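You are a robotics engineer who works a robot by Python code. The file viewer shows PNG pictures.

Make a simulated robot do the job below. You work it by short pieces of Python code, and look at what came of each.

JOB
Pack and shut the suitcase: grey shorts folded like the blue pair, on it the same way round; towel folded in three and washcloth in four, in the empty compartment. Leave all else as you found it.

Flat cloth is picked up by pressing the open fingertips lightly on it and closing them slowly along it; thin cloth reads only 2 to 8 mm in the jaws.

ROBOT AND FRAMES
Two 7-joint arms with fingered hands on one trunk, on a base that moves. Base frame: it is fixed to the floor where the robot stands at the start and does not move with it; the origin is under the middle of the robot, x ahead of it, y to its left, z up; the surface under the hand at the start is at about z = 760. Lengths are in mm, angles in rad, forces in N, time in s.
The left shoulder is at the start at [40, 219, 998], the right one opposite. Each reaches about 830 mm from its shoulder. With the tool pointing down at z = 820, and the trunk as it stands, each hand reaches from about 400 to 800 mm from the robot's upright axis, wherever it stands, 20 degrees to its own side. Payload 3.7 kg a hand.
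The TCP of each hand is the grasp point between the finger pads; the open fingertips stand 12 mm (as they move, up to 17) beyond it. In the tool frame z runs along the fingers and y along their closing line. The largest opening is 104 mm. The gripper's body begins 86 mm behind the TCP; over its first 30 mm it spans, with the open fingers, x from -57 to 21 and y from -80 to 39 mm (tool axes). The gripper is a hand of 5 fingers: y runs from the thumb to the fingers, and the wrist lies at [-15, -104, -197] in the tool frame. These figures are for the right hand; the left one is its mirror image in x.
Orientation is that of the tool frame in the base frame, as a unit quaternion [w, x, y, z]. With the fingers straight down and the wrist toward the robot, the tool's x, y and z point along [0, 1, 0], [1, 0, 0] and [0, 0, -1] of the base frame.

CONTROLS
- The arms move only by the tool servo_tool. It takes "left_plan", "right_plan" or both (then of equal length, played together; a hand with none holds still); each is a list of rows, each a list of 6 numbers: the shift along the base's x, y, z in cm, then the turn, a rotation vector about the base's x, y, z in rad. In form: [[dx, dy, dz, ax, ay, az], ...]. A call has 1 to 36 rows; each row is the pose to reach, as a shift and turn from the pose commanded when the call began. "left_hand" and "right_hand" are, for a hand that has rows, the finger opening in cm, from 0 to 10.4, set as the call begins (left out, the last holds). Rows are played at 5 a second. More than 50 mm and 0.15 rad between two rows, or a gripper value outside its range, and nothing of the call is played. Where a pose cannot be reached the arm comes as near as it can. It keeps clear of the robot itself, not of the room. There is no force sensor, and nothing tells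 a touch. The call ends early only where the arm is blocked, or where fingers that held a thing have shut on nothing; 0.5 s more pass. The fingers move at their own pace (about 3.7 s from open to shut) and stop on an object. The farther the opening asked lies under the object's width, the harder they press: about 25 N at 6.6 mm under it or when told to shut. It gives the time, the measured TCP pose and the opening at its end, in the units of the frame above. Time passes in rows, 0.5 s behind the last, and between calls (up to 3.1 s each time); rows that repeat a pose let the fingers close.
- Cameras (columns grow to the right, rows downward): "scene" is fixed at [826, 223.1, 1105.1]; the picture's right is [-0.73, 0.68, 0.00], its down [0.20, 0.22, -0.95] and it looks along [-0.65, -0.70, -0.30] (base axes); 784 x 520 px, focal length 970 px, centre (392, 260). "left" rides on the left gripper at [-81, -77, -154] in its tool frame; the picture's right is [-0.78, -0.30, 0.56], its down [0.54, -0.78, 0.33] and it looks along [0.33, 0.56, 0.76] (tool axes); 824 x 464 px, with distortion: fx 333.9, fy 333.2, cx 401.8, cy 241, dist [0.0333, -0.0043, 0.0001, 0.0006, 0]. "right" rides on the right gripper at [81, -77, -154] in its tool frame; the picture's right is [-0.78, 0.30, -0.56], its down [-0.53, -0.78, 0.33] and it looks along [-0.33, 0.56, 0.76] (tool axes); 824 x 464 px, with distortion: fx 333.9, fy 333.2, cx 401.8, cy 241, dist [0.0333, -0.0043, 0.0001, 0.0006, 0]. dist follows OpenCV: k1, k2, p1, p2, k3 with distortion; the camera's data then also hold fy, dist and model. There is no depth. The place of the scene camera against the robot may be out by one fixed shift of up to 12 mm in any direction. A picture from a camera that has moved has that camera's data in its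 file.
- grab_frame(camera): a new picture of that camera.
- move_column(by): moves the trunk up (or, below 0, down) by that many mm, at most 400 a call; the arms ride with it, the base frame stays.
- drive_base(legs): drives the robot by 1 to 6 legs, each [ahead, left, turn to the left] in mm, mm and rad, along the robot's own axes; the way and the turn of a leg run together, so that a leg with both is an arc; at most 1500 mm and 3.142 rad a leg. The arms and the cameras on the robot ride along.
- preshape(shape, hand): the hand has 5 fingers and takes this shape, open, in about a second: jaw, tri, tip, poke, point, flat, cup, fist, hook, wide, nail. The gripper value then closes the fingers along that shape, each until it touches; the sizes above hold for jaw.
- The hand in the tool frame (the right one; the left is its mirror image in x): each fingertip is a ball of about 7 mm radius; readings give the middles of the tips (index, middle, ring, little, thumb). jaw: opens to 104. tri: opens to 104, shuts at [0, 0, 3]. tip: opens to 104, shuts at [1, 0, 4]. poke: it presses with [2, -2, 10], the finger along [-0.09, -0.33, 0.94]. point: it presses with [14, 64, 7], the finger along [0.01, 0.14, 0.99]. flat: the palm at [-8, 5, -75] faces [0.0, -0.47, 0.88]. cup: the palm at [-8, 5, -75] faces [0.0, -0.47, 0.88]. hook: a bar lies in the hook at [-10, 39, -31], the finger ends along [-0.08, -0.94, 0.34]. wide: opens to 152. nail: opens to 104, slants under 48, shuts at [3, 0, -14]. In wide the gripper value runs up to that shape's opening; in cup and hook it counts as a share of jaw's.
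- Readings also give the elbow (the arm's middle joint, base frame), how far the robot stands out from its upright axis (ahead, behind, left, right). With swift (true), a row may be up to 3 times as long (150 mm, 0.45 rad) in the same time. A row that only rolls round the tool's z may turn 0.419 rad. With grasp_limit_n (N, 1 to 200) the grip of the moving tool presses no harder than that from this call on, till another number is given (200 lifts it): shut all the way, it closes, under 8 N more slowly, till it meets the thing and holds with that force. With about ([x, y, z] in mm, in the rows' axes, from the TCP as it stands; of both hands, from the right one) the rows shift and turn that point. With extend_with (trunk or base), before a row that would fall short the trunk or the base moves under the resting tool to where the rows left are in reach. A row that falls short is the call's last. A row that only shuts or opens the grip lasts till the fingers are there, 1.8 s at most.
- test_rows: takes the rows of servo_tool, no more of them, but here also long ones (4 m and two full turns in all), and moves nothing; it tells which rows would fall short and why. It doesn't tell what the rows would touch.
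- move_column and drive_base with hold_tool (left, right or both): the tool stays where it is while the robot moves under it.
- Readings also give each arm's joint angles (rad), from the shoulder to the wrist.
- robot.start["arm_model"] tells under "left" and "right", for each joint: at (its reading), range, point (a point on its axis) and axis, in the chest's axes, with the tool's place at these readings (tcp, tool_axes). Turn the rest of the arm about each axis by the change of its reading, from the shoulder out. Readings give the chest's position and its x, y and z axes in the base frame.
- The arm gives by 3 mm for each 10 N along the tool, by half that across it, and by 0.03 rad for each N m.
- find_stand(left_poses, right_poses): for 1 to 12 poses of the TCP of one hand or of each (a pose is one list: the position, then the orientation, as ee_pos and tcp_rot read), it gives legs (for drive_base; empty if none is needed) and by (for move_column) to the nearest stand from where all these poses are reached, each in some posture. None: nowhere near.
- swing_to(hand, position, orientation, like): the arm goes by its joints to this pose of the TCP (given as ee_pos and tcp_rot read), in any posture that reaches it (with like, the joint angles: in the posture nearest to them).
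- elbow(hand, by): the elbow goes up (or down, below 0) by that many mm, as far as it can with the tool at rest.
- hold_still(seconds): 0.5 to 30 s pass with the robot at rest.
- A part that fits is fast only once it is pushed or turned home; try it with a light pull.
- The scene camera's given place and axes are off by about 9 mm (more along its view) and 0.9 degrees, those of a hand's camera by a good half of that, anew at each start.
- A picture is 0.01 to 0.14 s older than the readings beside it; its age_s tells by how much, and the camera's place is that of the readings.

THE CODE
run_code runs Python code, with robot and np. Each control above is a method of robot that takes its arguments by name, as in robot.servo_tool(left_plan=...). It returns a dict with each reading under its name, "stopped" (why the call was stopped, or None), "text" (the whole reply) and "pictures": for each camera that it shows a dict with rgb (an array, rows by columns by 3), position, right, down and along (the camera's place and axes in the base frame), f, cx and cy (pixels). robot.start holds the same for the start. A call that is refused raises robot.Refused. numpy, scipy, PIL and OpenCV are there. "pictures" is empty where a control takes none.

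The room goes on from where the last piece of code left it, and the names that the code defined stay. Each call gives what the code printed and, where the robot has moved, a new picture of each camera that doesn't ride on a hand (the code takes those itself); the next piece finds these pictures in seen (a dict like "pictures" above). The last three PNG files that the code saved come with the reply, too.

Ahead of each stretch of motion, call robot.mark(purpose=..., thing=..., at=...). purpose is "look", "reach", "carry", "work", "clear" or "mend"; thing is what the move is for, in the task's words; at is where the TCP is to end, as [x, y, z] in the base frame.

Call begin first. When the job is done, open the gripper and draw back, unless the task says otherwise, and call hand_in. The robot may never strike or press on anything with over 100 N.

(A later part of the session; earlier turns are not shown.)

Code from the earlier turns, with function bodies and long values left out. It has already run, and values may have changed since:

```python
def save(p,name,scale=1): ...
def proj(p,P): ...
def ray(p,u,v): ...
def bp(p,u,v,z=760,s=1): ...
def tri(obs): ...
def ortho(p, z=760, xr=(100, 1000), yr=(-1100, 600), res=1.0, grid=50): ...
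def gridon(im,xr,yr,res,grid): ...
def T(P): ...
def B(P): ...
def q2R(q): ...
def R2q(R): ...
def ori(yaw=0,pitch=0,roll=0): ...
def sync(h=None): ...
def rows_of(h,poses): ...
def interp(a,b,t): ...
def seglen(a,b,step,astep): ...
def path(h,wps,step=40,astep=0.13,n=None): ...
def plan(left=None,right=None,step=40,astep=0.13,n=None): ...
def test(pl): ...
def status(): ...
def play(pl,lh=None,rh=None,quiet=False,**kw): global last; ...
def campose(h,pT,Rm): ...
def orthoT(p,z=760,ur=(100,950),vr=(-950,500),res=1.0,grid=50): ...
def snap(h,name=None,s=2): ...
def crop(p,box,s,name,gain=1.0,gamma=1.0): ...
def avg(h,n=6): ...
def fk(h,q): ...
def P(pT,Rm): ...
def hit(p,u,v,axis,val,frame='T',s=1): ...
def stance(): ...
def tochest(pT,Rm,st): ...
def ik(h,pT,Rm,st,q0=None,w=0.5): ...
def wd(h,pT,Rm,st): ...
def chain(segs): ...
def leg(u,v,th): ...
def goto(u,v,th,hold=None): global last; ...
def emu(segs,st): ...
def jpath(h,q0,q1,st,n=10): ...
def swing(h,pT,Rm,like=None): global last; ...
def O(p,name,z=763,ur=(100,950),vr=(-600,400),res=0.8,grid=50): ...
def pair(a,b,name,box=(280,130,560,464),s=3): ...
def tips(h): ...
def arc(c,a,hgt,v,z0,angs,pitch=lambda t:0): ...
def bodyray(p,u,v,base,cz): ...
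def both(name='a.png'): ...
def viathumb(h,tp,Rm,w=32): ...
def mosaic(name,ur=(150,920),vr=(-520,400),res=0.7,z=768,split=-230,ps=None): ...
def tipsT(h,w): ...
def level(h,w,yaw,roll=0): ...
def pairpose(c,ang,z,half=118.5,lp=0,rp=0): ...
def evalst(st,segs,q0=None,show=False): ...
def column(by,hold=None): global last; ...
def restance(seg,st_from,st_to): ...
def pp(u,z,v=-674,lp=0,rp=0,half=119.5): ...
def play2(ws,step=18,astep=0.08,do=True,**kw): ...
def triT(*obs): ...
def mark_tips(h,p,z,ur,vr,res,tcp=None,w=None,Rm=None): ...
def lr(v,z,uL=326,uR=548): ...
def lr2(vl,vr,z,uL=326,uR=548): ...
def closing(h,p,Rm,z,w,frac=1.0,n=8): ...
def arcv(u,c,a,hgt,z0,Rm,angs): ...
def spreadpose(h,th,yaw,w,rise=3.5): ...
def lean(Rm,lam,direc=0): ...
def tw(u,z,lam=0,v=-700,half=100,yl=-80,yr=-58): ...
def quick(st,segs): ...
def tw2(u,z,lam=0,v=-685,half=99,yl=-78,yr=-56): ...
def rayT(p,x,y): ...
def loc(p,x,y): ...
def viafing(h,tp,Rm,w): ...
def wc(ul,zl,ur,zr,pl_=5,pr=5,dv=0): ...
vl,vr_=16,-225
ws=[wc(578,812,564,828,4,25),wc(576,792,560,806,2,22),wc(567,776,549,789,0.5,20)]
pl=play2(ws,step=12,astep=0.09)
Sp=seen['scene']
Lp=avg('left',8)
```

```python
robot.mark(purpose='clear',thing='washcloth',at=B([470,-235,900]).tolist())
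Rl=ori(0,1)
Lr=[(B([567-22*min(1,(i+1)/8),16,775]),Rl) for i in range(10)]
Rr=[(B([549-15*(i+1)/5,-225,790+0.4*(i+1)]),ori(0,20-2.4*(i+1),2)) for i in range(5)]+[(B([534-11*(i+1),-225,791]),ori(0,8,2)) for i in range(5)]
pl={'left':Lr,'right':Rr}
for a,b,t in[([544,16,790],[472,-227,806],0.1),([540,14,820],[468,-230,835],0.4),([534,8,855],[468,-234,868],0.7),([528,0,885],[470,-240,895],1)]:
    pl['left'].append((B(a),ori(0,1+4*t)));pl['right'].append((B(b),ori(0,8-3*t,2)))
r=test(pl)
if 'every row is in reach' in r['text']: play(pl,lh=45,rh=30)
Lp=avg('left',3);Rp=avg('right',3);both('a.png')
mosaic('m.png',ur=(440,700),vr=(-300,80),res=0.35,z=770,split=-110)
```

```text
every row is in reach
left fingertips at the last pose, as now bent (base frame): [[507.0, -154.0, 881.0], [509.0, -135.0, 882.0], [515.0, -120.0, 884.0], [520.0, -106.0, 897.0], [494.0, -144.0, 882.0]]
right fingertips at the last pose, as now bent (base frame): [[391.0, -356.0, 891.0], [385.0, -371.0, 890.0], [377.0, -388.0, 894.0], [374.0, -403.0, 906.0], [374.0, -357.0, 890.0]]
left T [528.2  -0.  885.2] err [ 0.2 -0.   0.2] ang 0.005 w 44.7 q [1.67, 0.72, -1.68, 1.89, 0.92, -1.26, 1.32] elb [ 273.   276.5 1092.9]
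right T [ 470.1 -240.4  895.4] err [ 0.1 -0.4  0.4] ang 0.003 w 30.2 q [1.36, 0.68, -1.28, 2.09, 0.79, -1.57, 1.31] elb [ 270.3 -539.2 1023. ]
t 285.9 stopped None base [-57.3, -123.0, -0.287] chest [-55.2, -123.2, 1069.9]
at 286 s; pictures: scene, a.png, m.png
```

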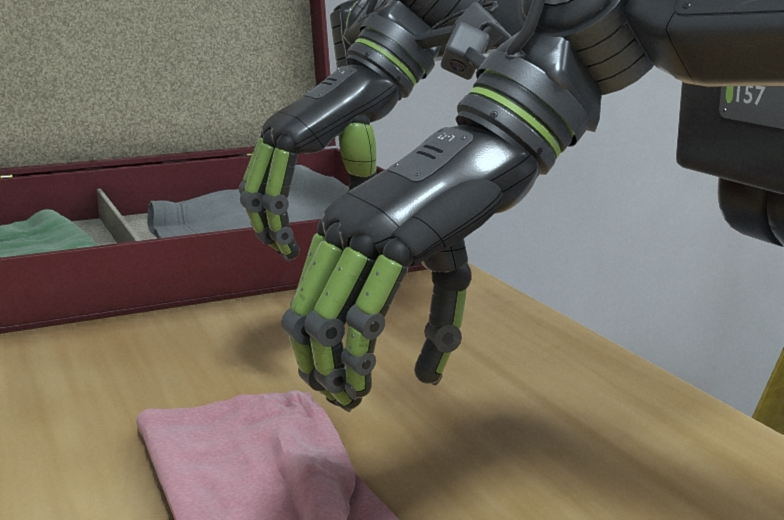

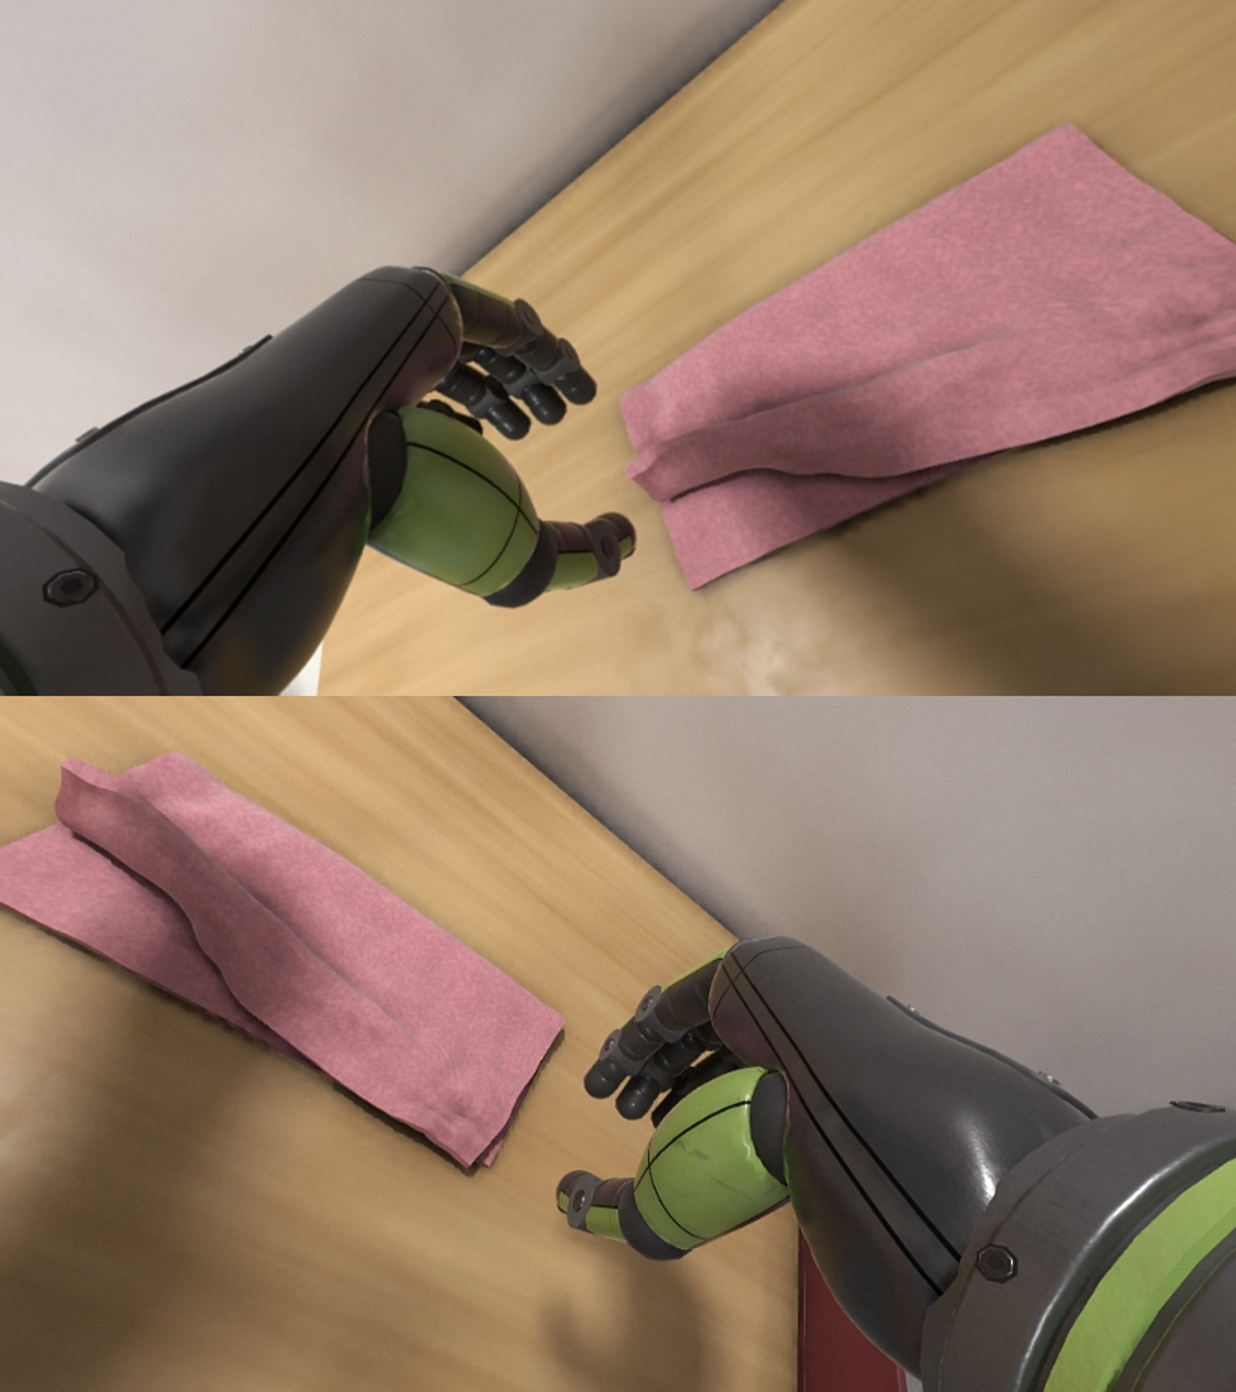

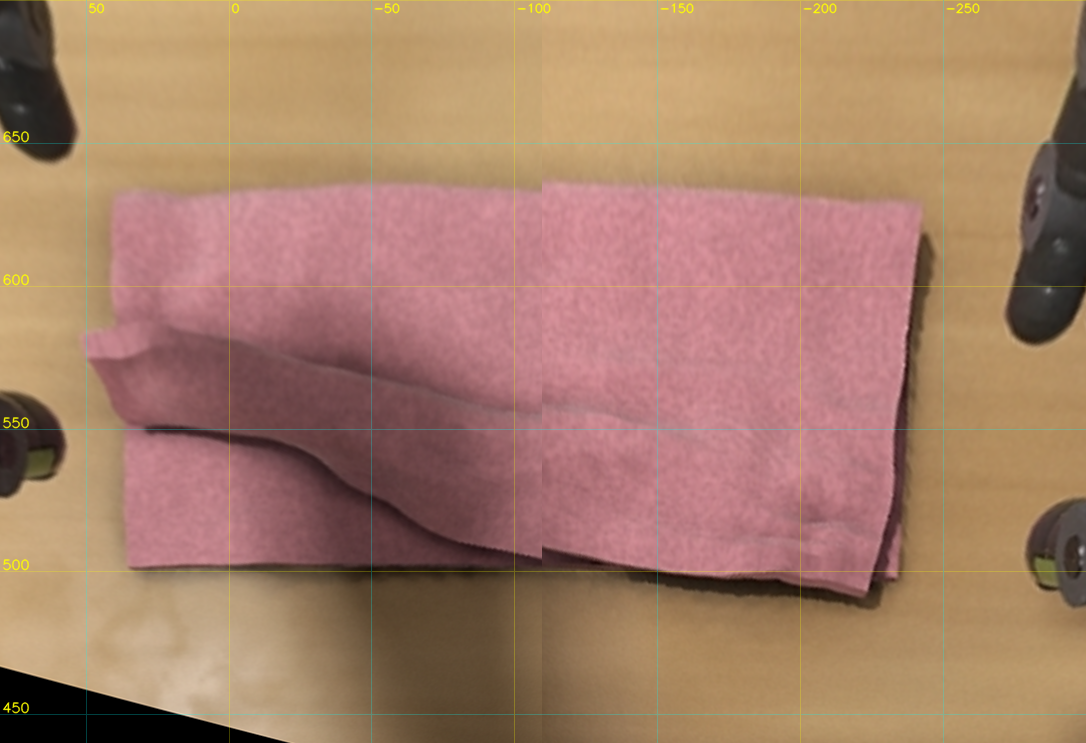

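```python
Lp=avg('left',8);Rp=avg('right',8);crop(Lp,(390,230,630,410),5,'a.png',1.2);crop(Rp,(0,10,240,230),5,'b.png',1.2)
print(triT((Lp,626/1.5,469/1.5),(Rp,63/1.5,(765-696)/1.5)))
print(triT((Lp,655/1.5,499/1.5),(Rp,58/1.5,(815-696)/1.5)))
print(triT((Lp,620/1.5,399/1.5),(Rp,180/1.5,(754-696)/1.5)))
print(triT((Lp,1068/1.5,124/1.5),(Rp,562/1.5,(1018-696)/1.5)))
```

```text
(array([583.8,  50. , 768.8]), [array([ 0.3, -2. ]), array([-3.5, -0. ])])
(array([565.3,  43.3, 753.2]), [array([ 1. , -4.1]), array([-7.4, -0.3])])
(array([648.1,  45.2, 751.4]), [array([ 0.4, -3.9]), array([-5.9,  0.4])])
(array([ 633. , -241.4,  760.6]), [array([-0. , -2.5]), array([-1.3,  0.8])])
at 286 s; pictures: a.png, b.png
```

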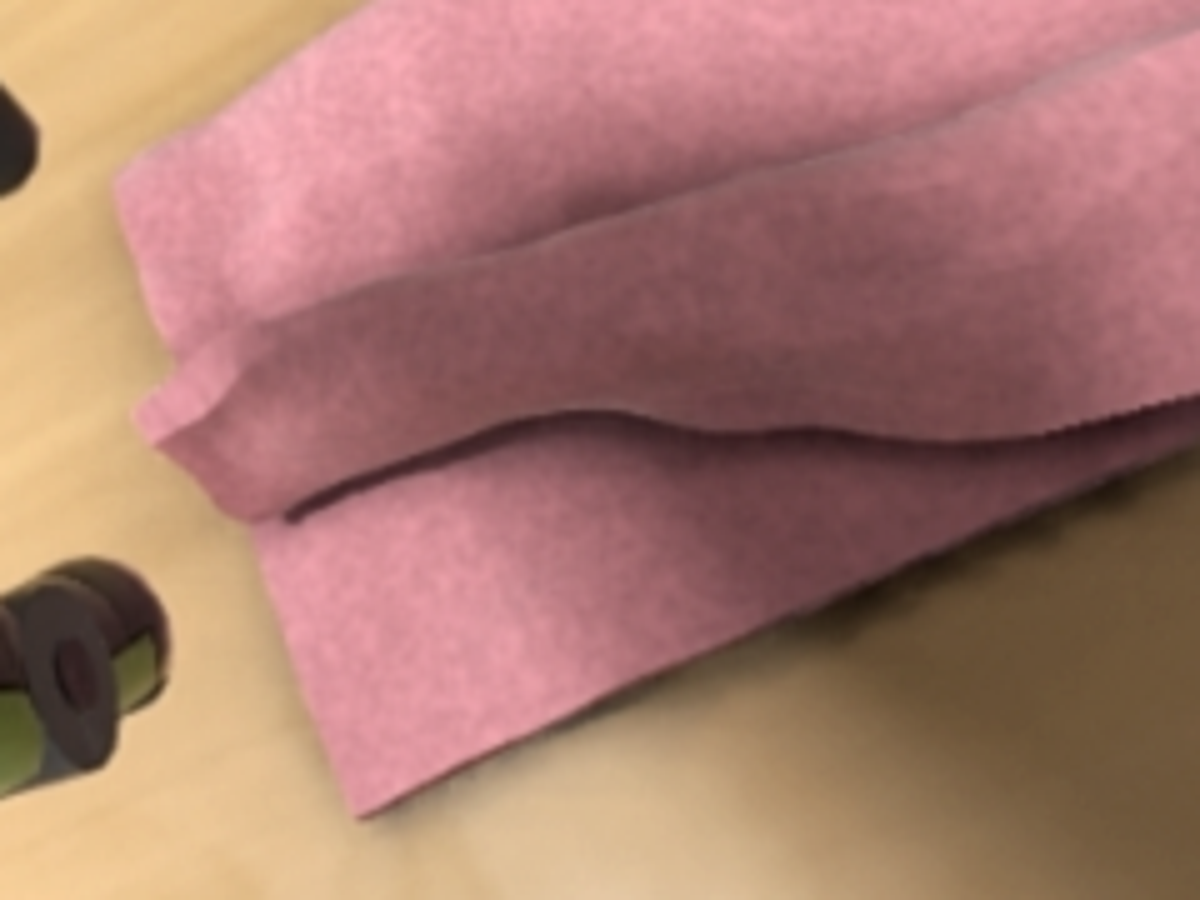

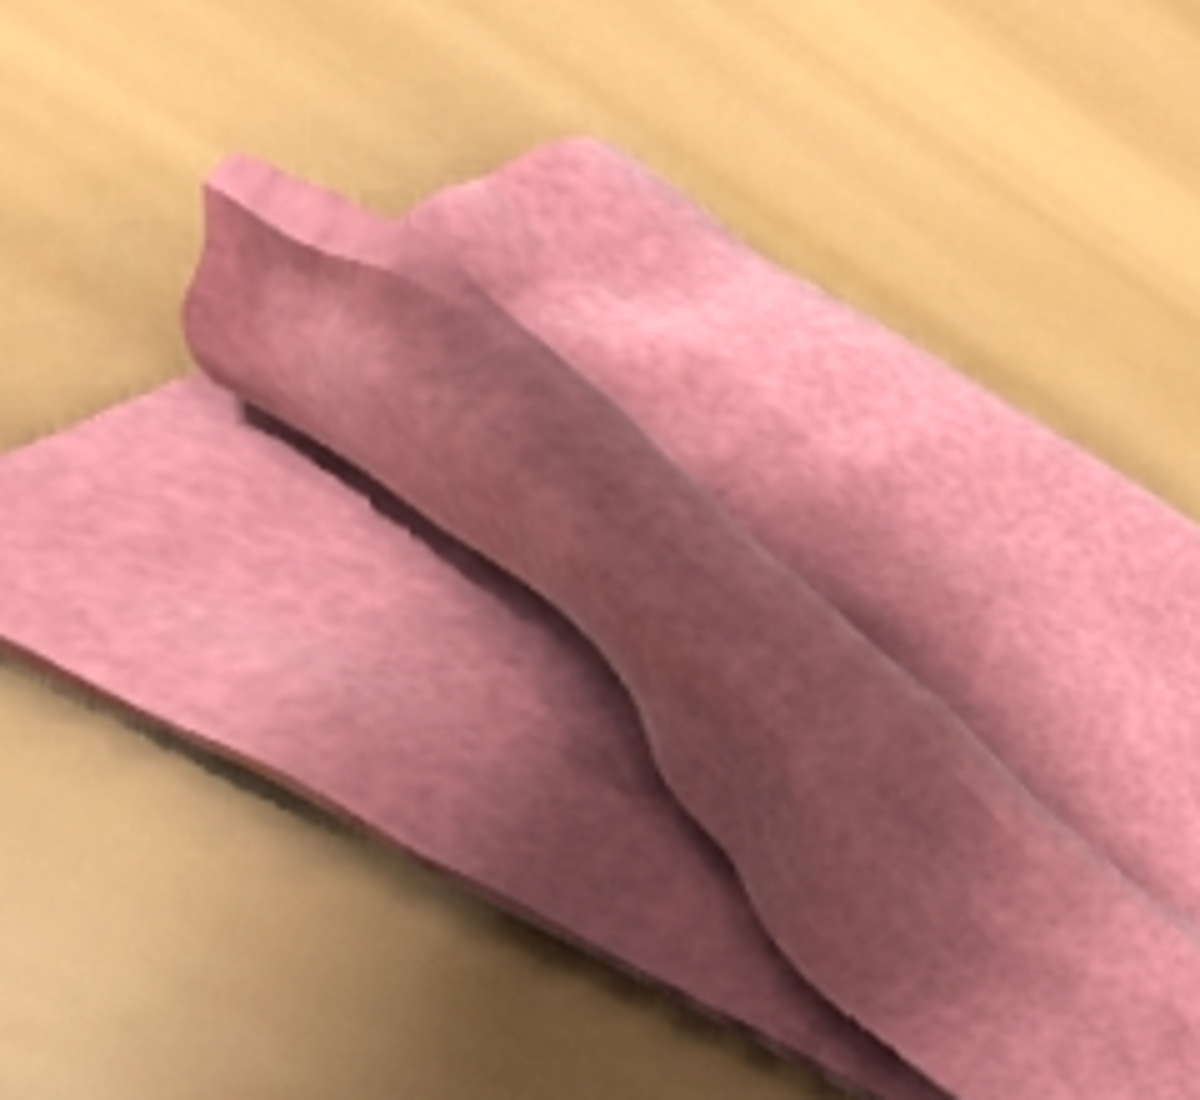

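```python
robot.mark(purpose='mend',thing='washcloth',at=B([566,20,778]).tolist())
Rl=ori(0,1)
pl=plan(left=[([562,18,815],Rl),([566,20,778],Rl)],step=22)
play(pl,quiet=True)
pl={'left':[(B([566,20,778]),Rl)]*8+[(B([565,20,786]),ori(0,-1)),(B([561,20,798]),ori(0,-5)),(B([557,20,808]),ori(0,-9)),(B([554,20,814]),ori(0,-13))]}
play(pl,lh=0)
Lp=avg('left',3);Rp=avg('right',3);crop(Lp,(340,200,700,464),3.5,'a.png',1.3);crop(Rp,(0,0,300,260),4,'b.png',1.2)
```

```text
left T [553.3  19.9 813.5] err [-0.7 -0.1 -0.5] ang 0.004 w 0.0 q [1.58, 0.6, -1.71, 1.48, 1.24, -1.18, 0.97] elb [ 294.2  246.4 1069.9]
right T [ 469.9 -240.8  895.3] err [-0.1 -0.8  0.3] ang 0.004 w 30.2 q [1.36, 0.68, -1.28, 2.09, 0.79, -1.57, 1.31] elb [ 270.  -539.1 1023.1]
t 292.3 stopped None base [-57.3, -123.0, -0.287] chest [-55.1, -123.5, 1070.3]
at 292 s; pictures: scene, a.png, b.png
```

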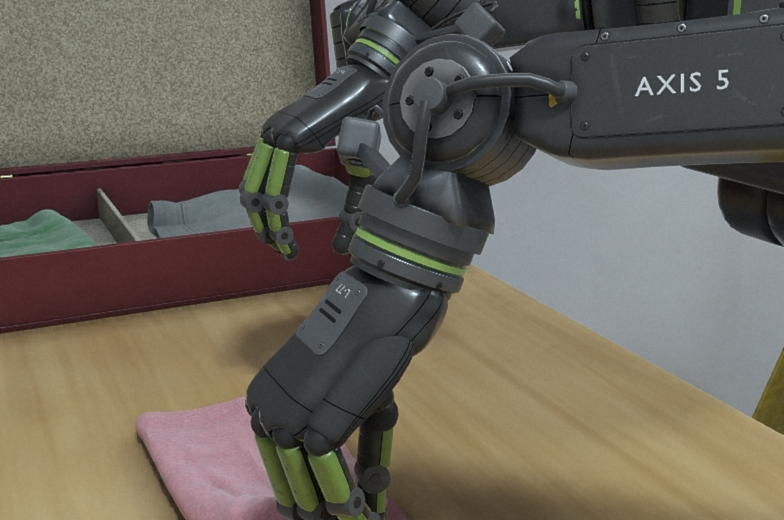

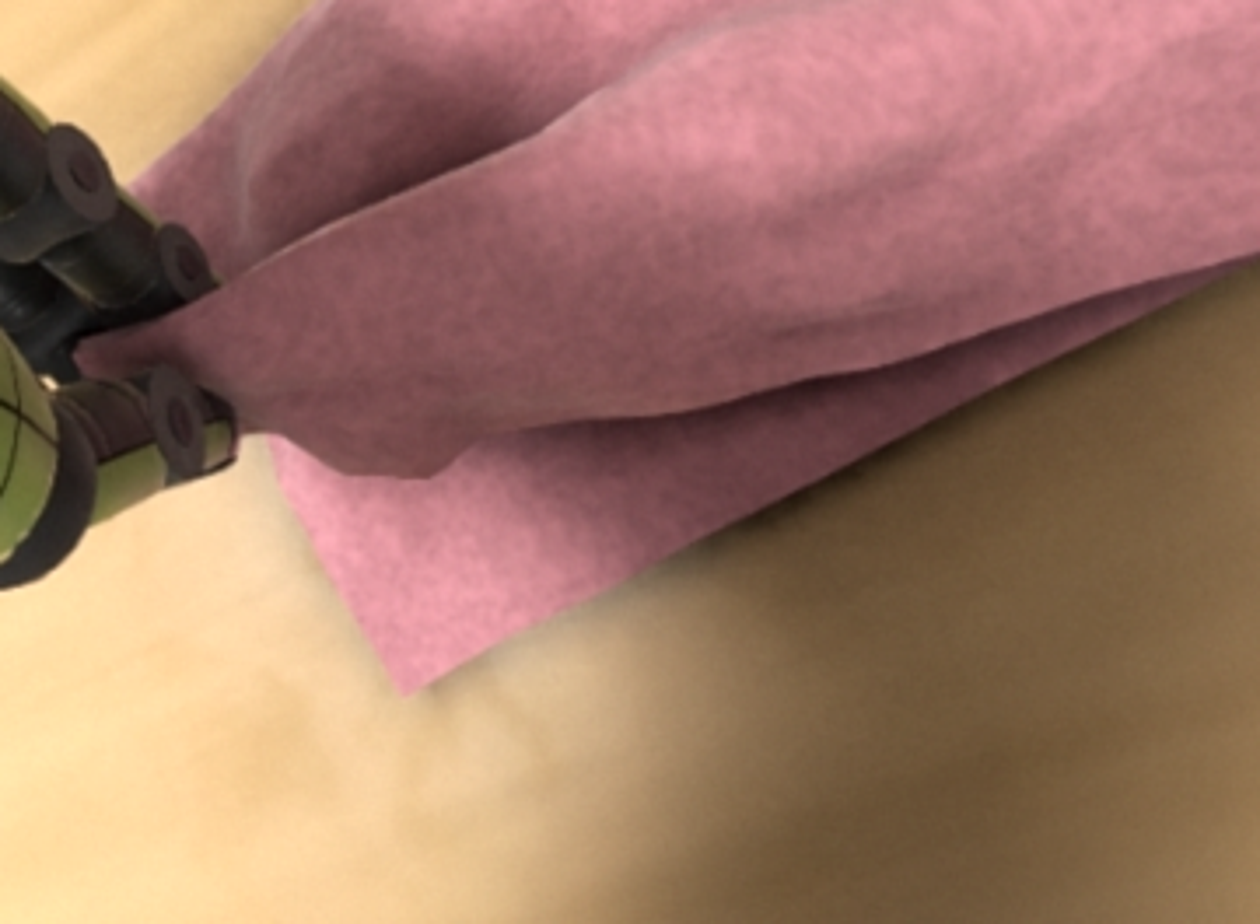

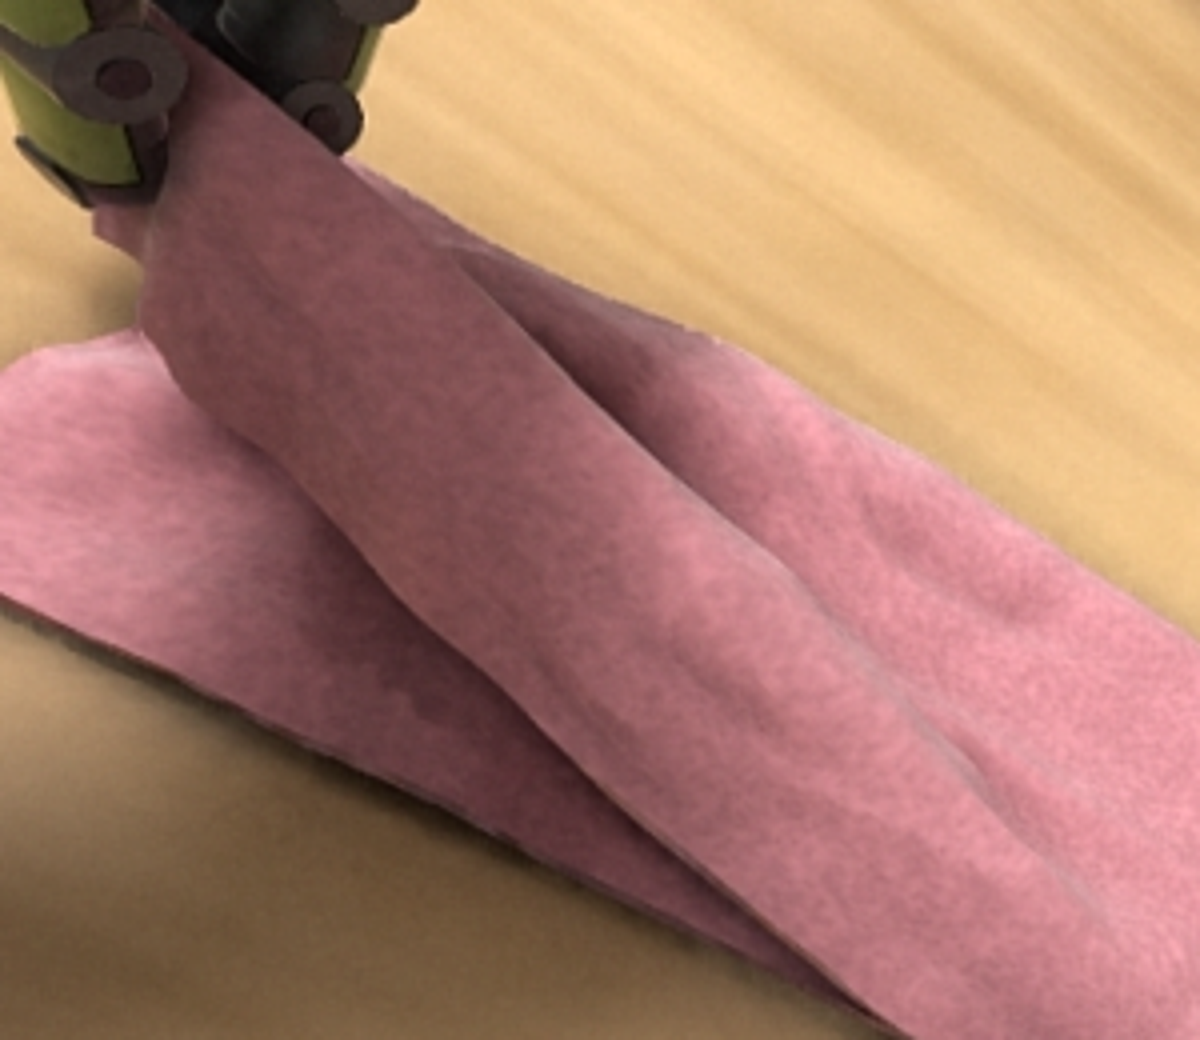

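```python
pl={'left':[(B([555,20,802]),ori(0,-15)),(B([560,20,791]),ori(0,-15)),(B([567,20,782]),ori(0,-11)),(B([573,20,776]),ori(0,-5)),(B([576,20,771]),ori(0,1))]}
play(pl)
Lp=avg('left',5);Rp=avg('right',5);crop(Lp,(340,200,700,464),3.5,'a.png',1.5);crop(Rp,(0,0,300,260),4,'b.png',1.3)
```

```text
left T [575.7  19.  775.5] err [-0.3 -1.   4.5] ang 0.007 w 0.0 q [1.5, 0.63, -1.78, 1.57, 0.86, -1.0, 1.23] elb [ 287.6  254.9 1045. ]
right T [ 468.8 -240.9  895.3] err [-1.2 -0.9  0.3] ang 0.004 w 30.2 q [1.36, 0.68, -1.28, 2.09, 0.8, -1.57, 1.31] elb [ 270.2 -539.3 1020.9]
t 293.8 stopped None base [-57.3, -123.0, -0.287] chest [-57.1, -123.0, 1068.2]
at 294 s; pictures: scene, a.png, b.png
```

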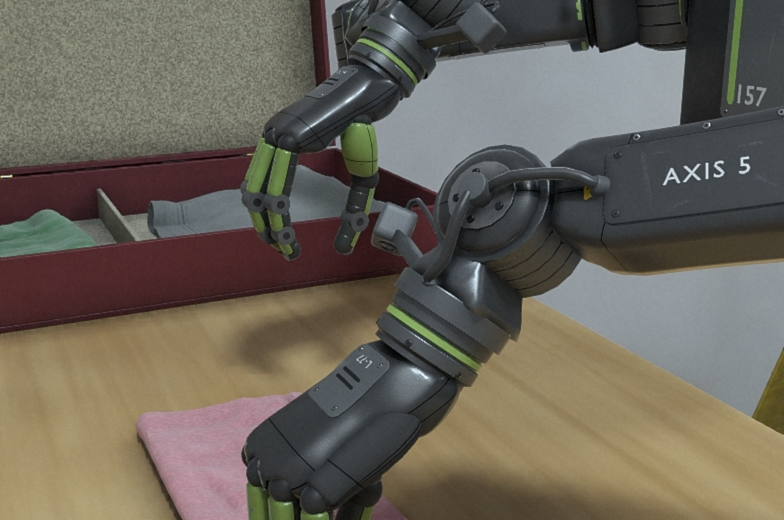

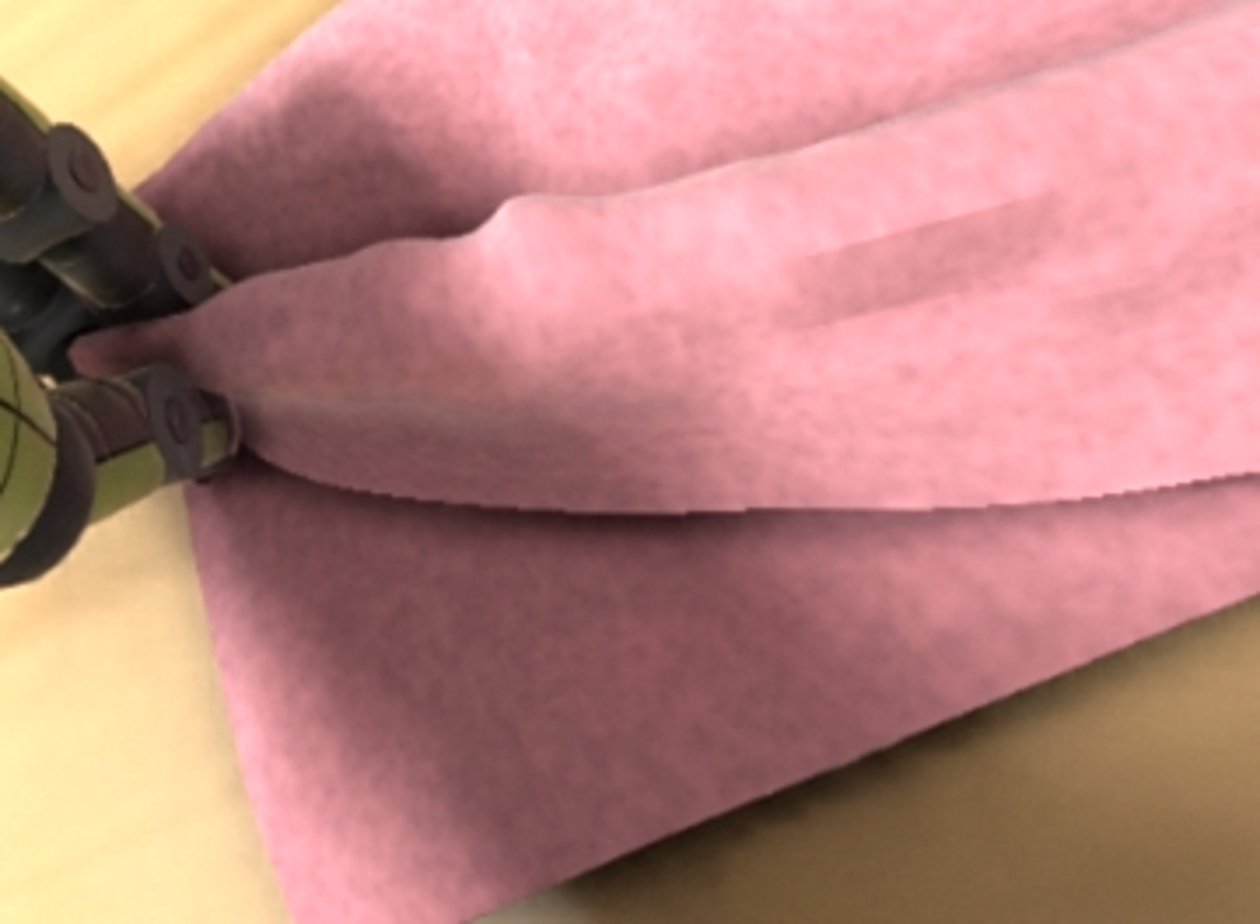

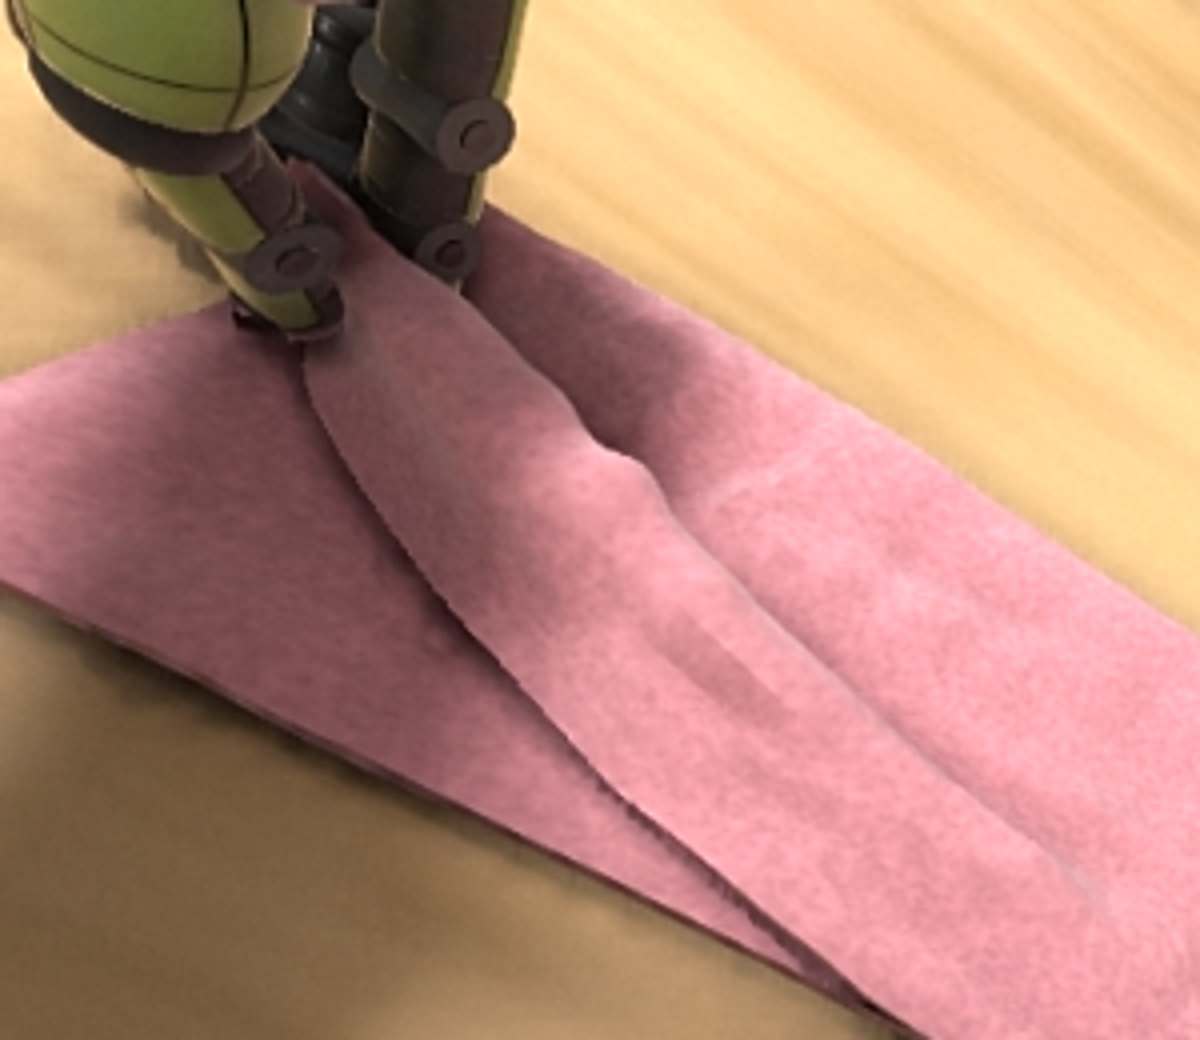

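```python
Rl=ori(0,2)
play({'left':[(B([576-26*min(1,(i+1)/9),20,771.5]),Rl) for i in range(11)]},lh=52)
Lp=avg('left',5);Rp=avg('right',5);crop(Lp,(340,200,700,464),3.5,'a.png',1.5);crop(Rp,(0,0,300,260),4,'b.png',1.3)
```

```text
left T [550.2  19.5 773.4] err [ 0.2 -0.5  1.9] ang 0.004 w 22.6 q [1.49, 0.69, -1.78, 1.71, 0.78, -1.05, 1.32] elb [ 278.1  269.7 1043.2]
right T [ 469.7 -240.8  895.3] err [-0.3 -0.8  0.3] ang 0.004 w 30.2 q [1.36, 0.68, -1.28, 2.09, 0.8, -1.57, 1.31] elb [ 270.  -539.2 1021.8]
t 296.4 stopped None base [-57.3, -123.0, -0.287] chest [-55.8, -123.4, 1068.3]
at 296 s; pictures: scene, a.png, b.png
```

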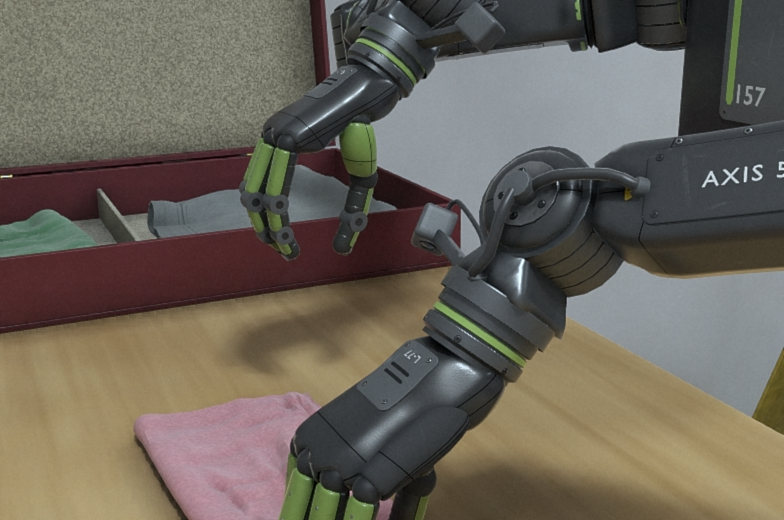

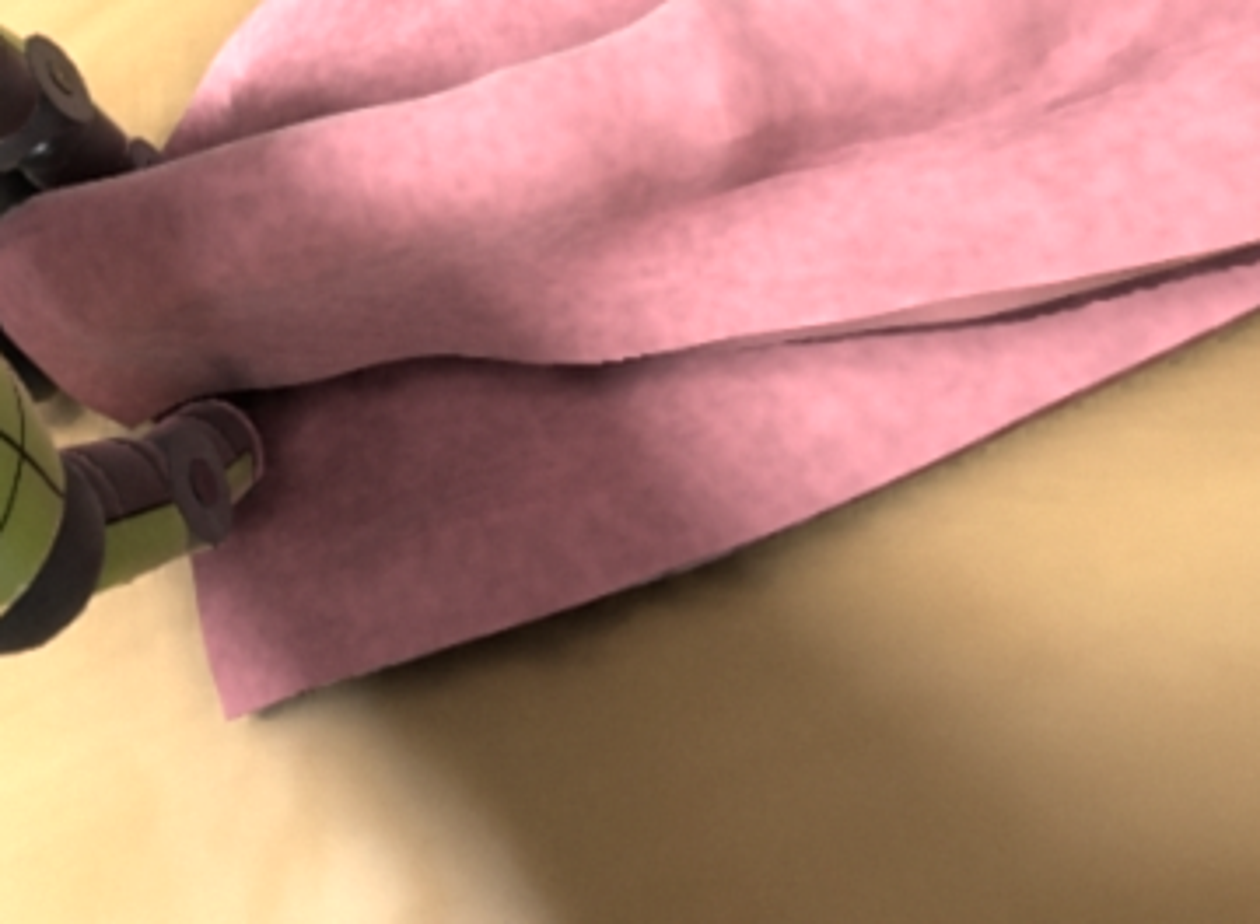

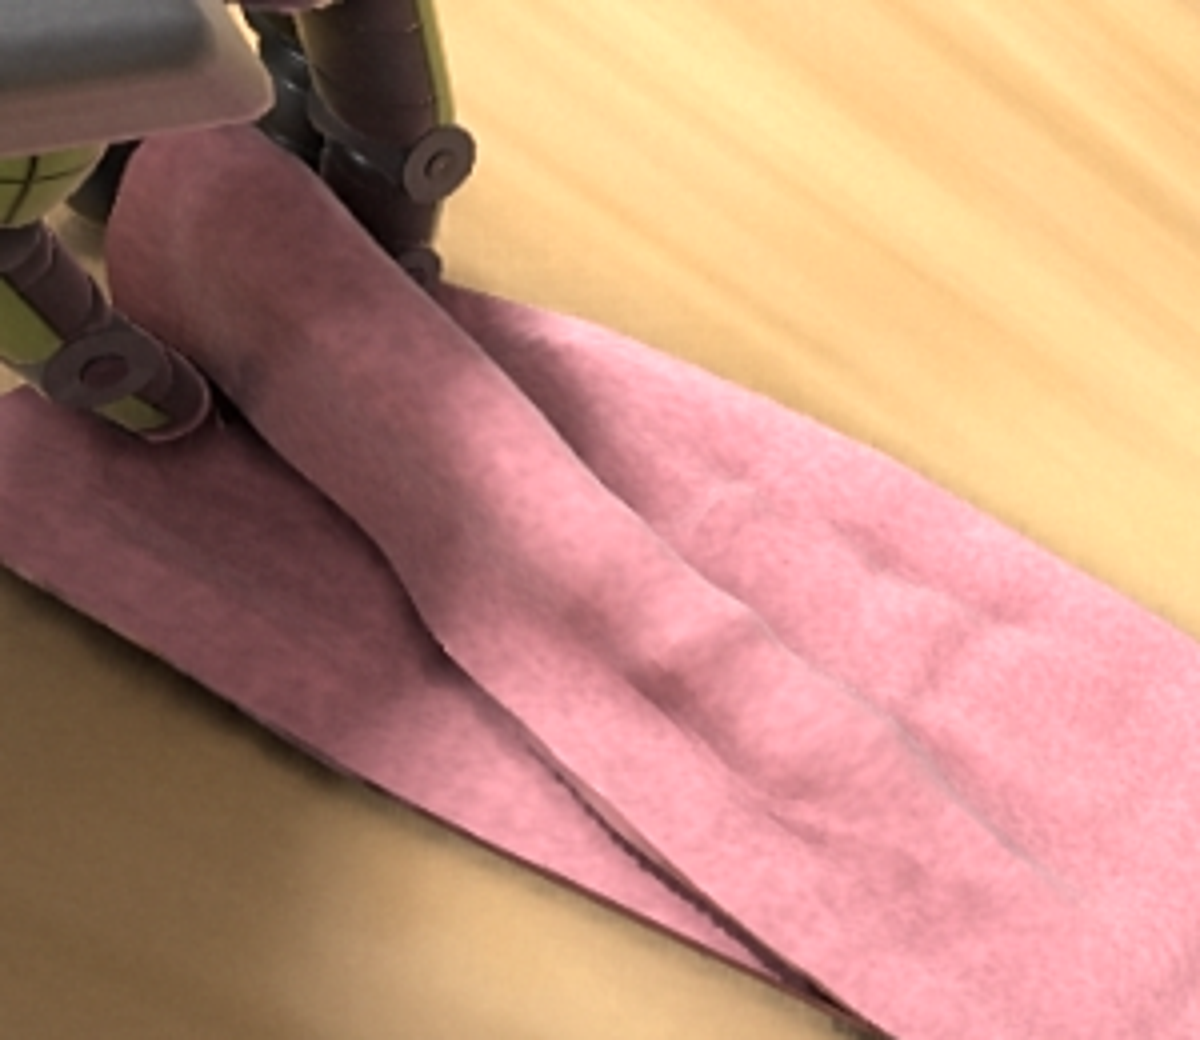

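```python
play({'left':[(B([552,20,779]),Rl),(B([555,20,788]),Rl),(B([557,20,794]),Rl),(B([557,20,794]),Rl)]})
Lp=avg('left',5);Rp=avg('right',5);crop(Lp,(300,150,760,464),3,'a.png',1.5);crop(Rp,(0,0,400,330),3,'b.png',1.3)
```

```text
left T [556.5  20.3 794.1] err [-0.5  0.3  0.1] ang 0.003 w 21.2 q [1.52, 0.69, -1.76, 1.7, 0.84, -1.07, 1.27] elb [ 278.   269.7 1051.9]
right T [ 469.8 -240.5  895.3] err [-0.2 -0.5  0.3] ang 0.004 w 30.2 q [1.36, 0.68, -1.28, 2.09, 0.8, -1.57, 1.31] elb [ 270.  -539.2 1021.8]
t 297.5 stopped None base [-57.3, -123.0, -0.287] chest [-55.3, -123.4, 1068.3]
at 298 s; pictures: scene, a.png, b.png
```

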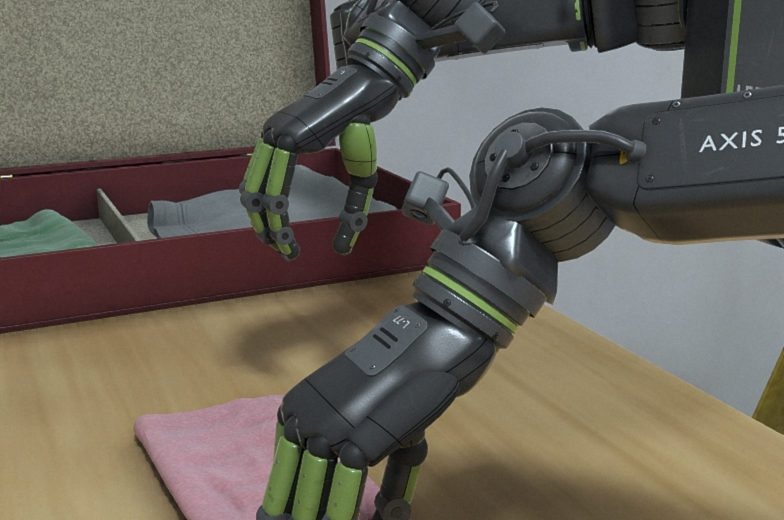

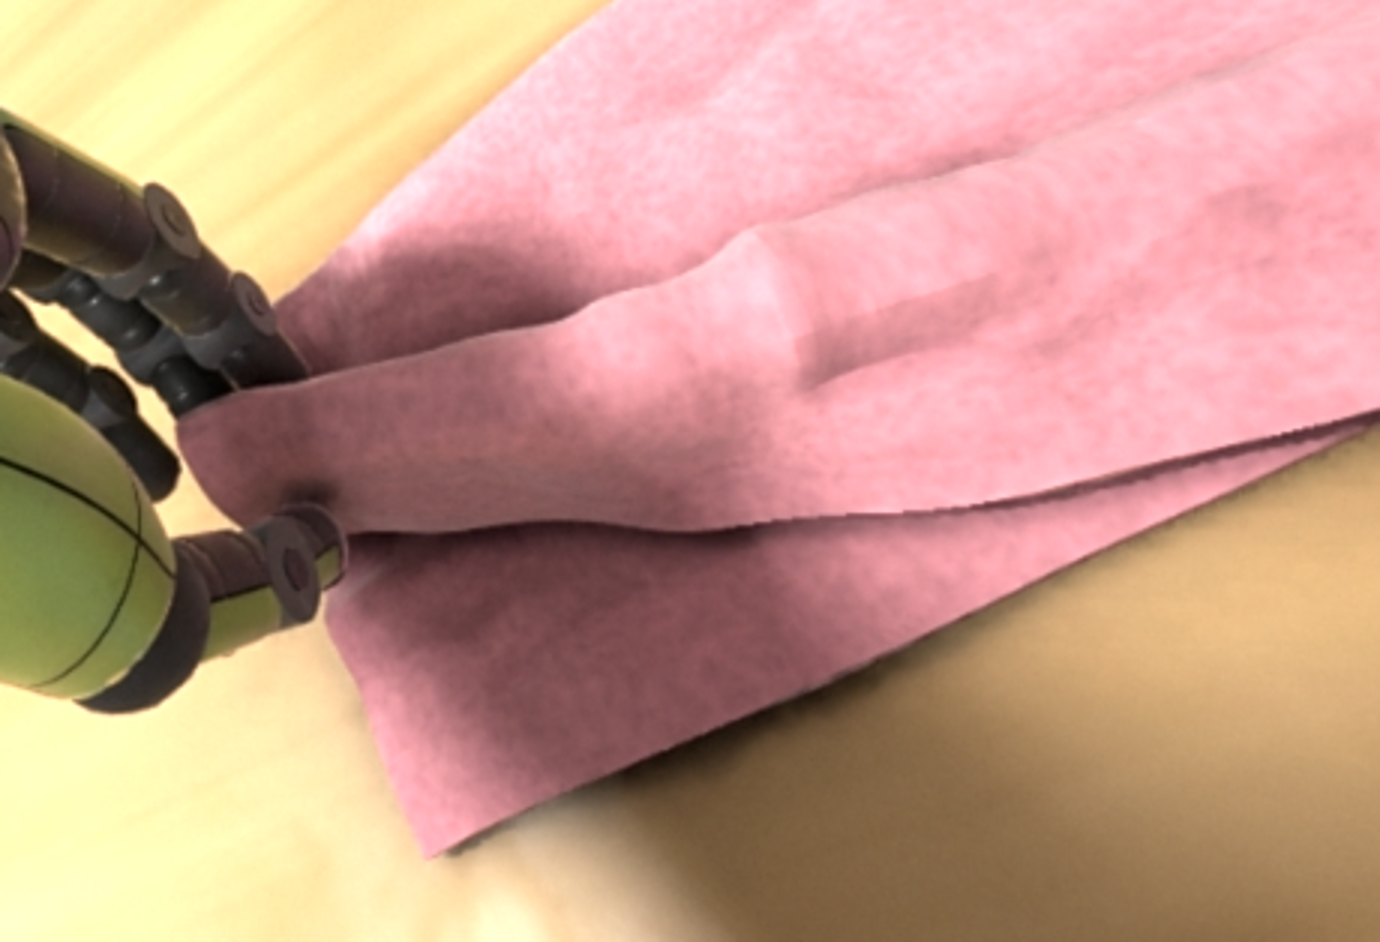

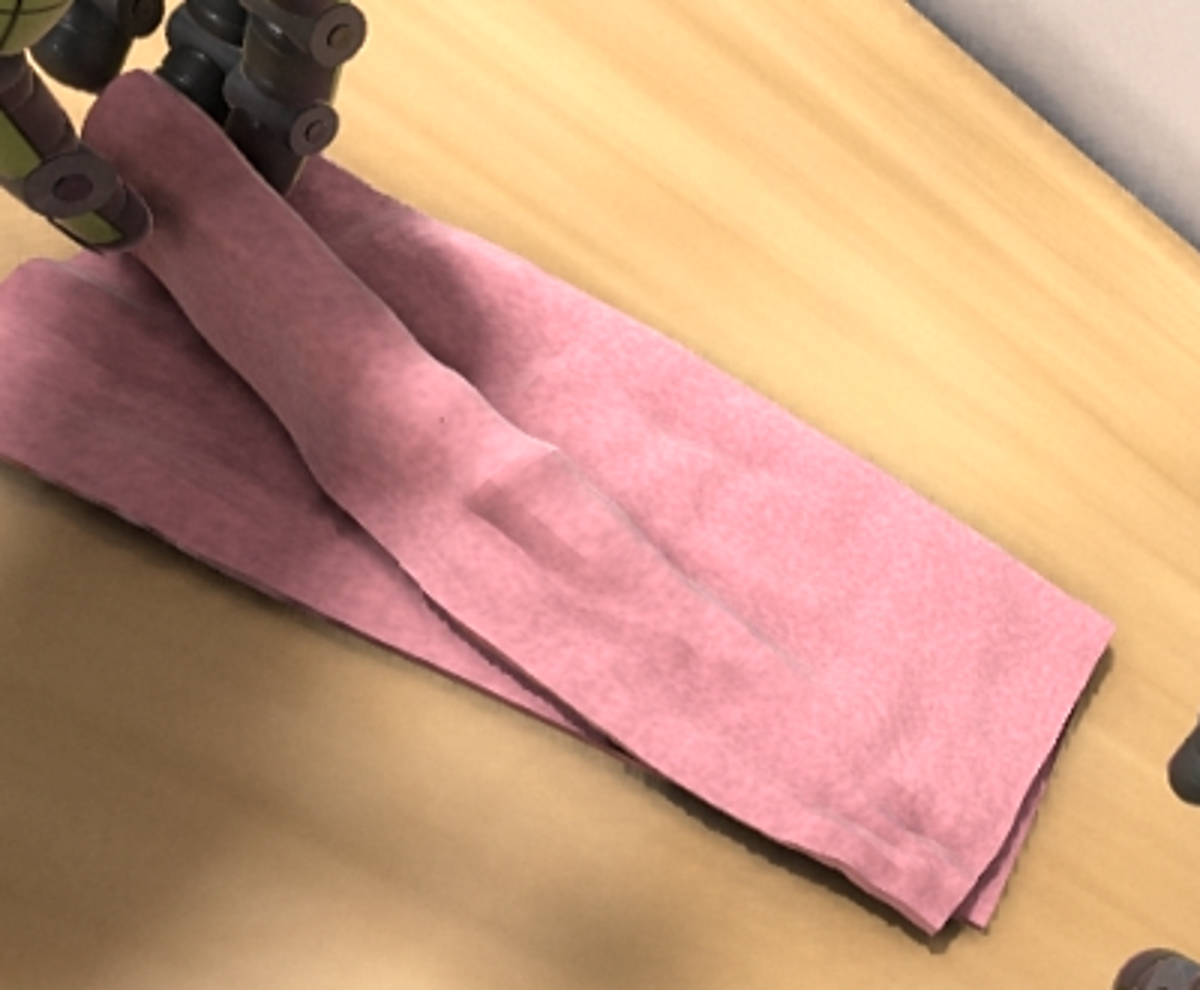

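```python
pl={'left':[(B([557,20,794]),Rl)]*5+[(B([555,20,802]),ori(0,-4)),(B([551,20,810]),ori(0,-11)),(B([547,20,815]),ori(0,-18)),(B([545,20,817]),ori(0,-24))]}
r=test(pl)
play(pl,lh=0)
Lp=avg('left',5);Rp=avg('right',5);crop(Lp,(300,150,760,464),3,'a.png',1.5);crop(Rp,(0,0,400,330),3,'b.png',1.3)
```

```text
every row is in reach
left fingertips at the last pose, as now bent (base frame): [[541.0, -142.0, 806.0], [548.0, -126.0, 807.0], [548.0, -109.0, 811.0], [559.0, -96.0, 822.0], [513.0, -128.0, 821.0]]
left T [545.   19.  817.1] err [ 0.  -1.   0.1] ang 0.002 w 7.5 q [1.59, 0.53, -1.7, 1.3, 1.45, -1.3, 0.81] elb [ 305.4  225.4 1072. ]
right T [ 470.2 -241.   895. ] err [ 0.2 -1.   0. ] ang 0.003 w 30.2 q [1.36, 0.68, -1.28, 2.09, 0.8, -1.57, 1.31] elb [ 270.  -539.2 1021.8]
t 299.9 stopped None base [-57.3, -123.0, -0.287] chest [-54.9, -123.9, 1069.1]
at 300 s; pictures: scene, a.png, b.png
```

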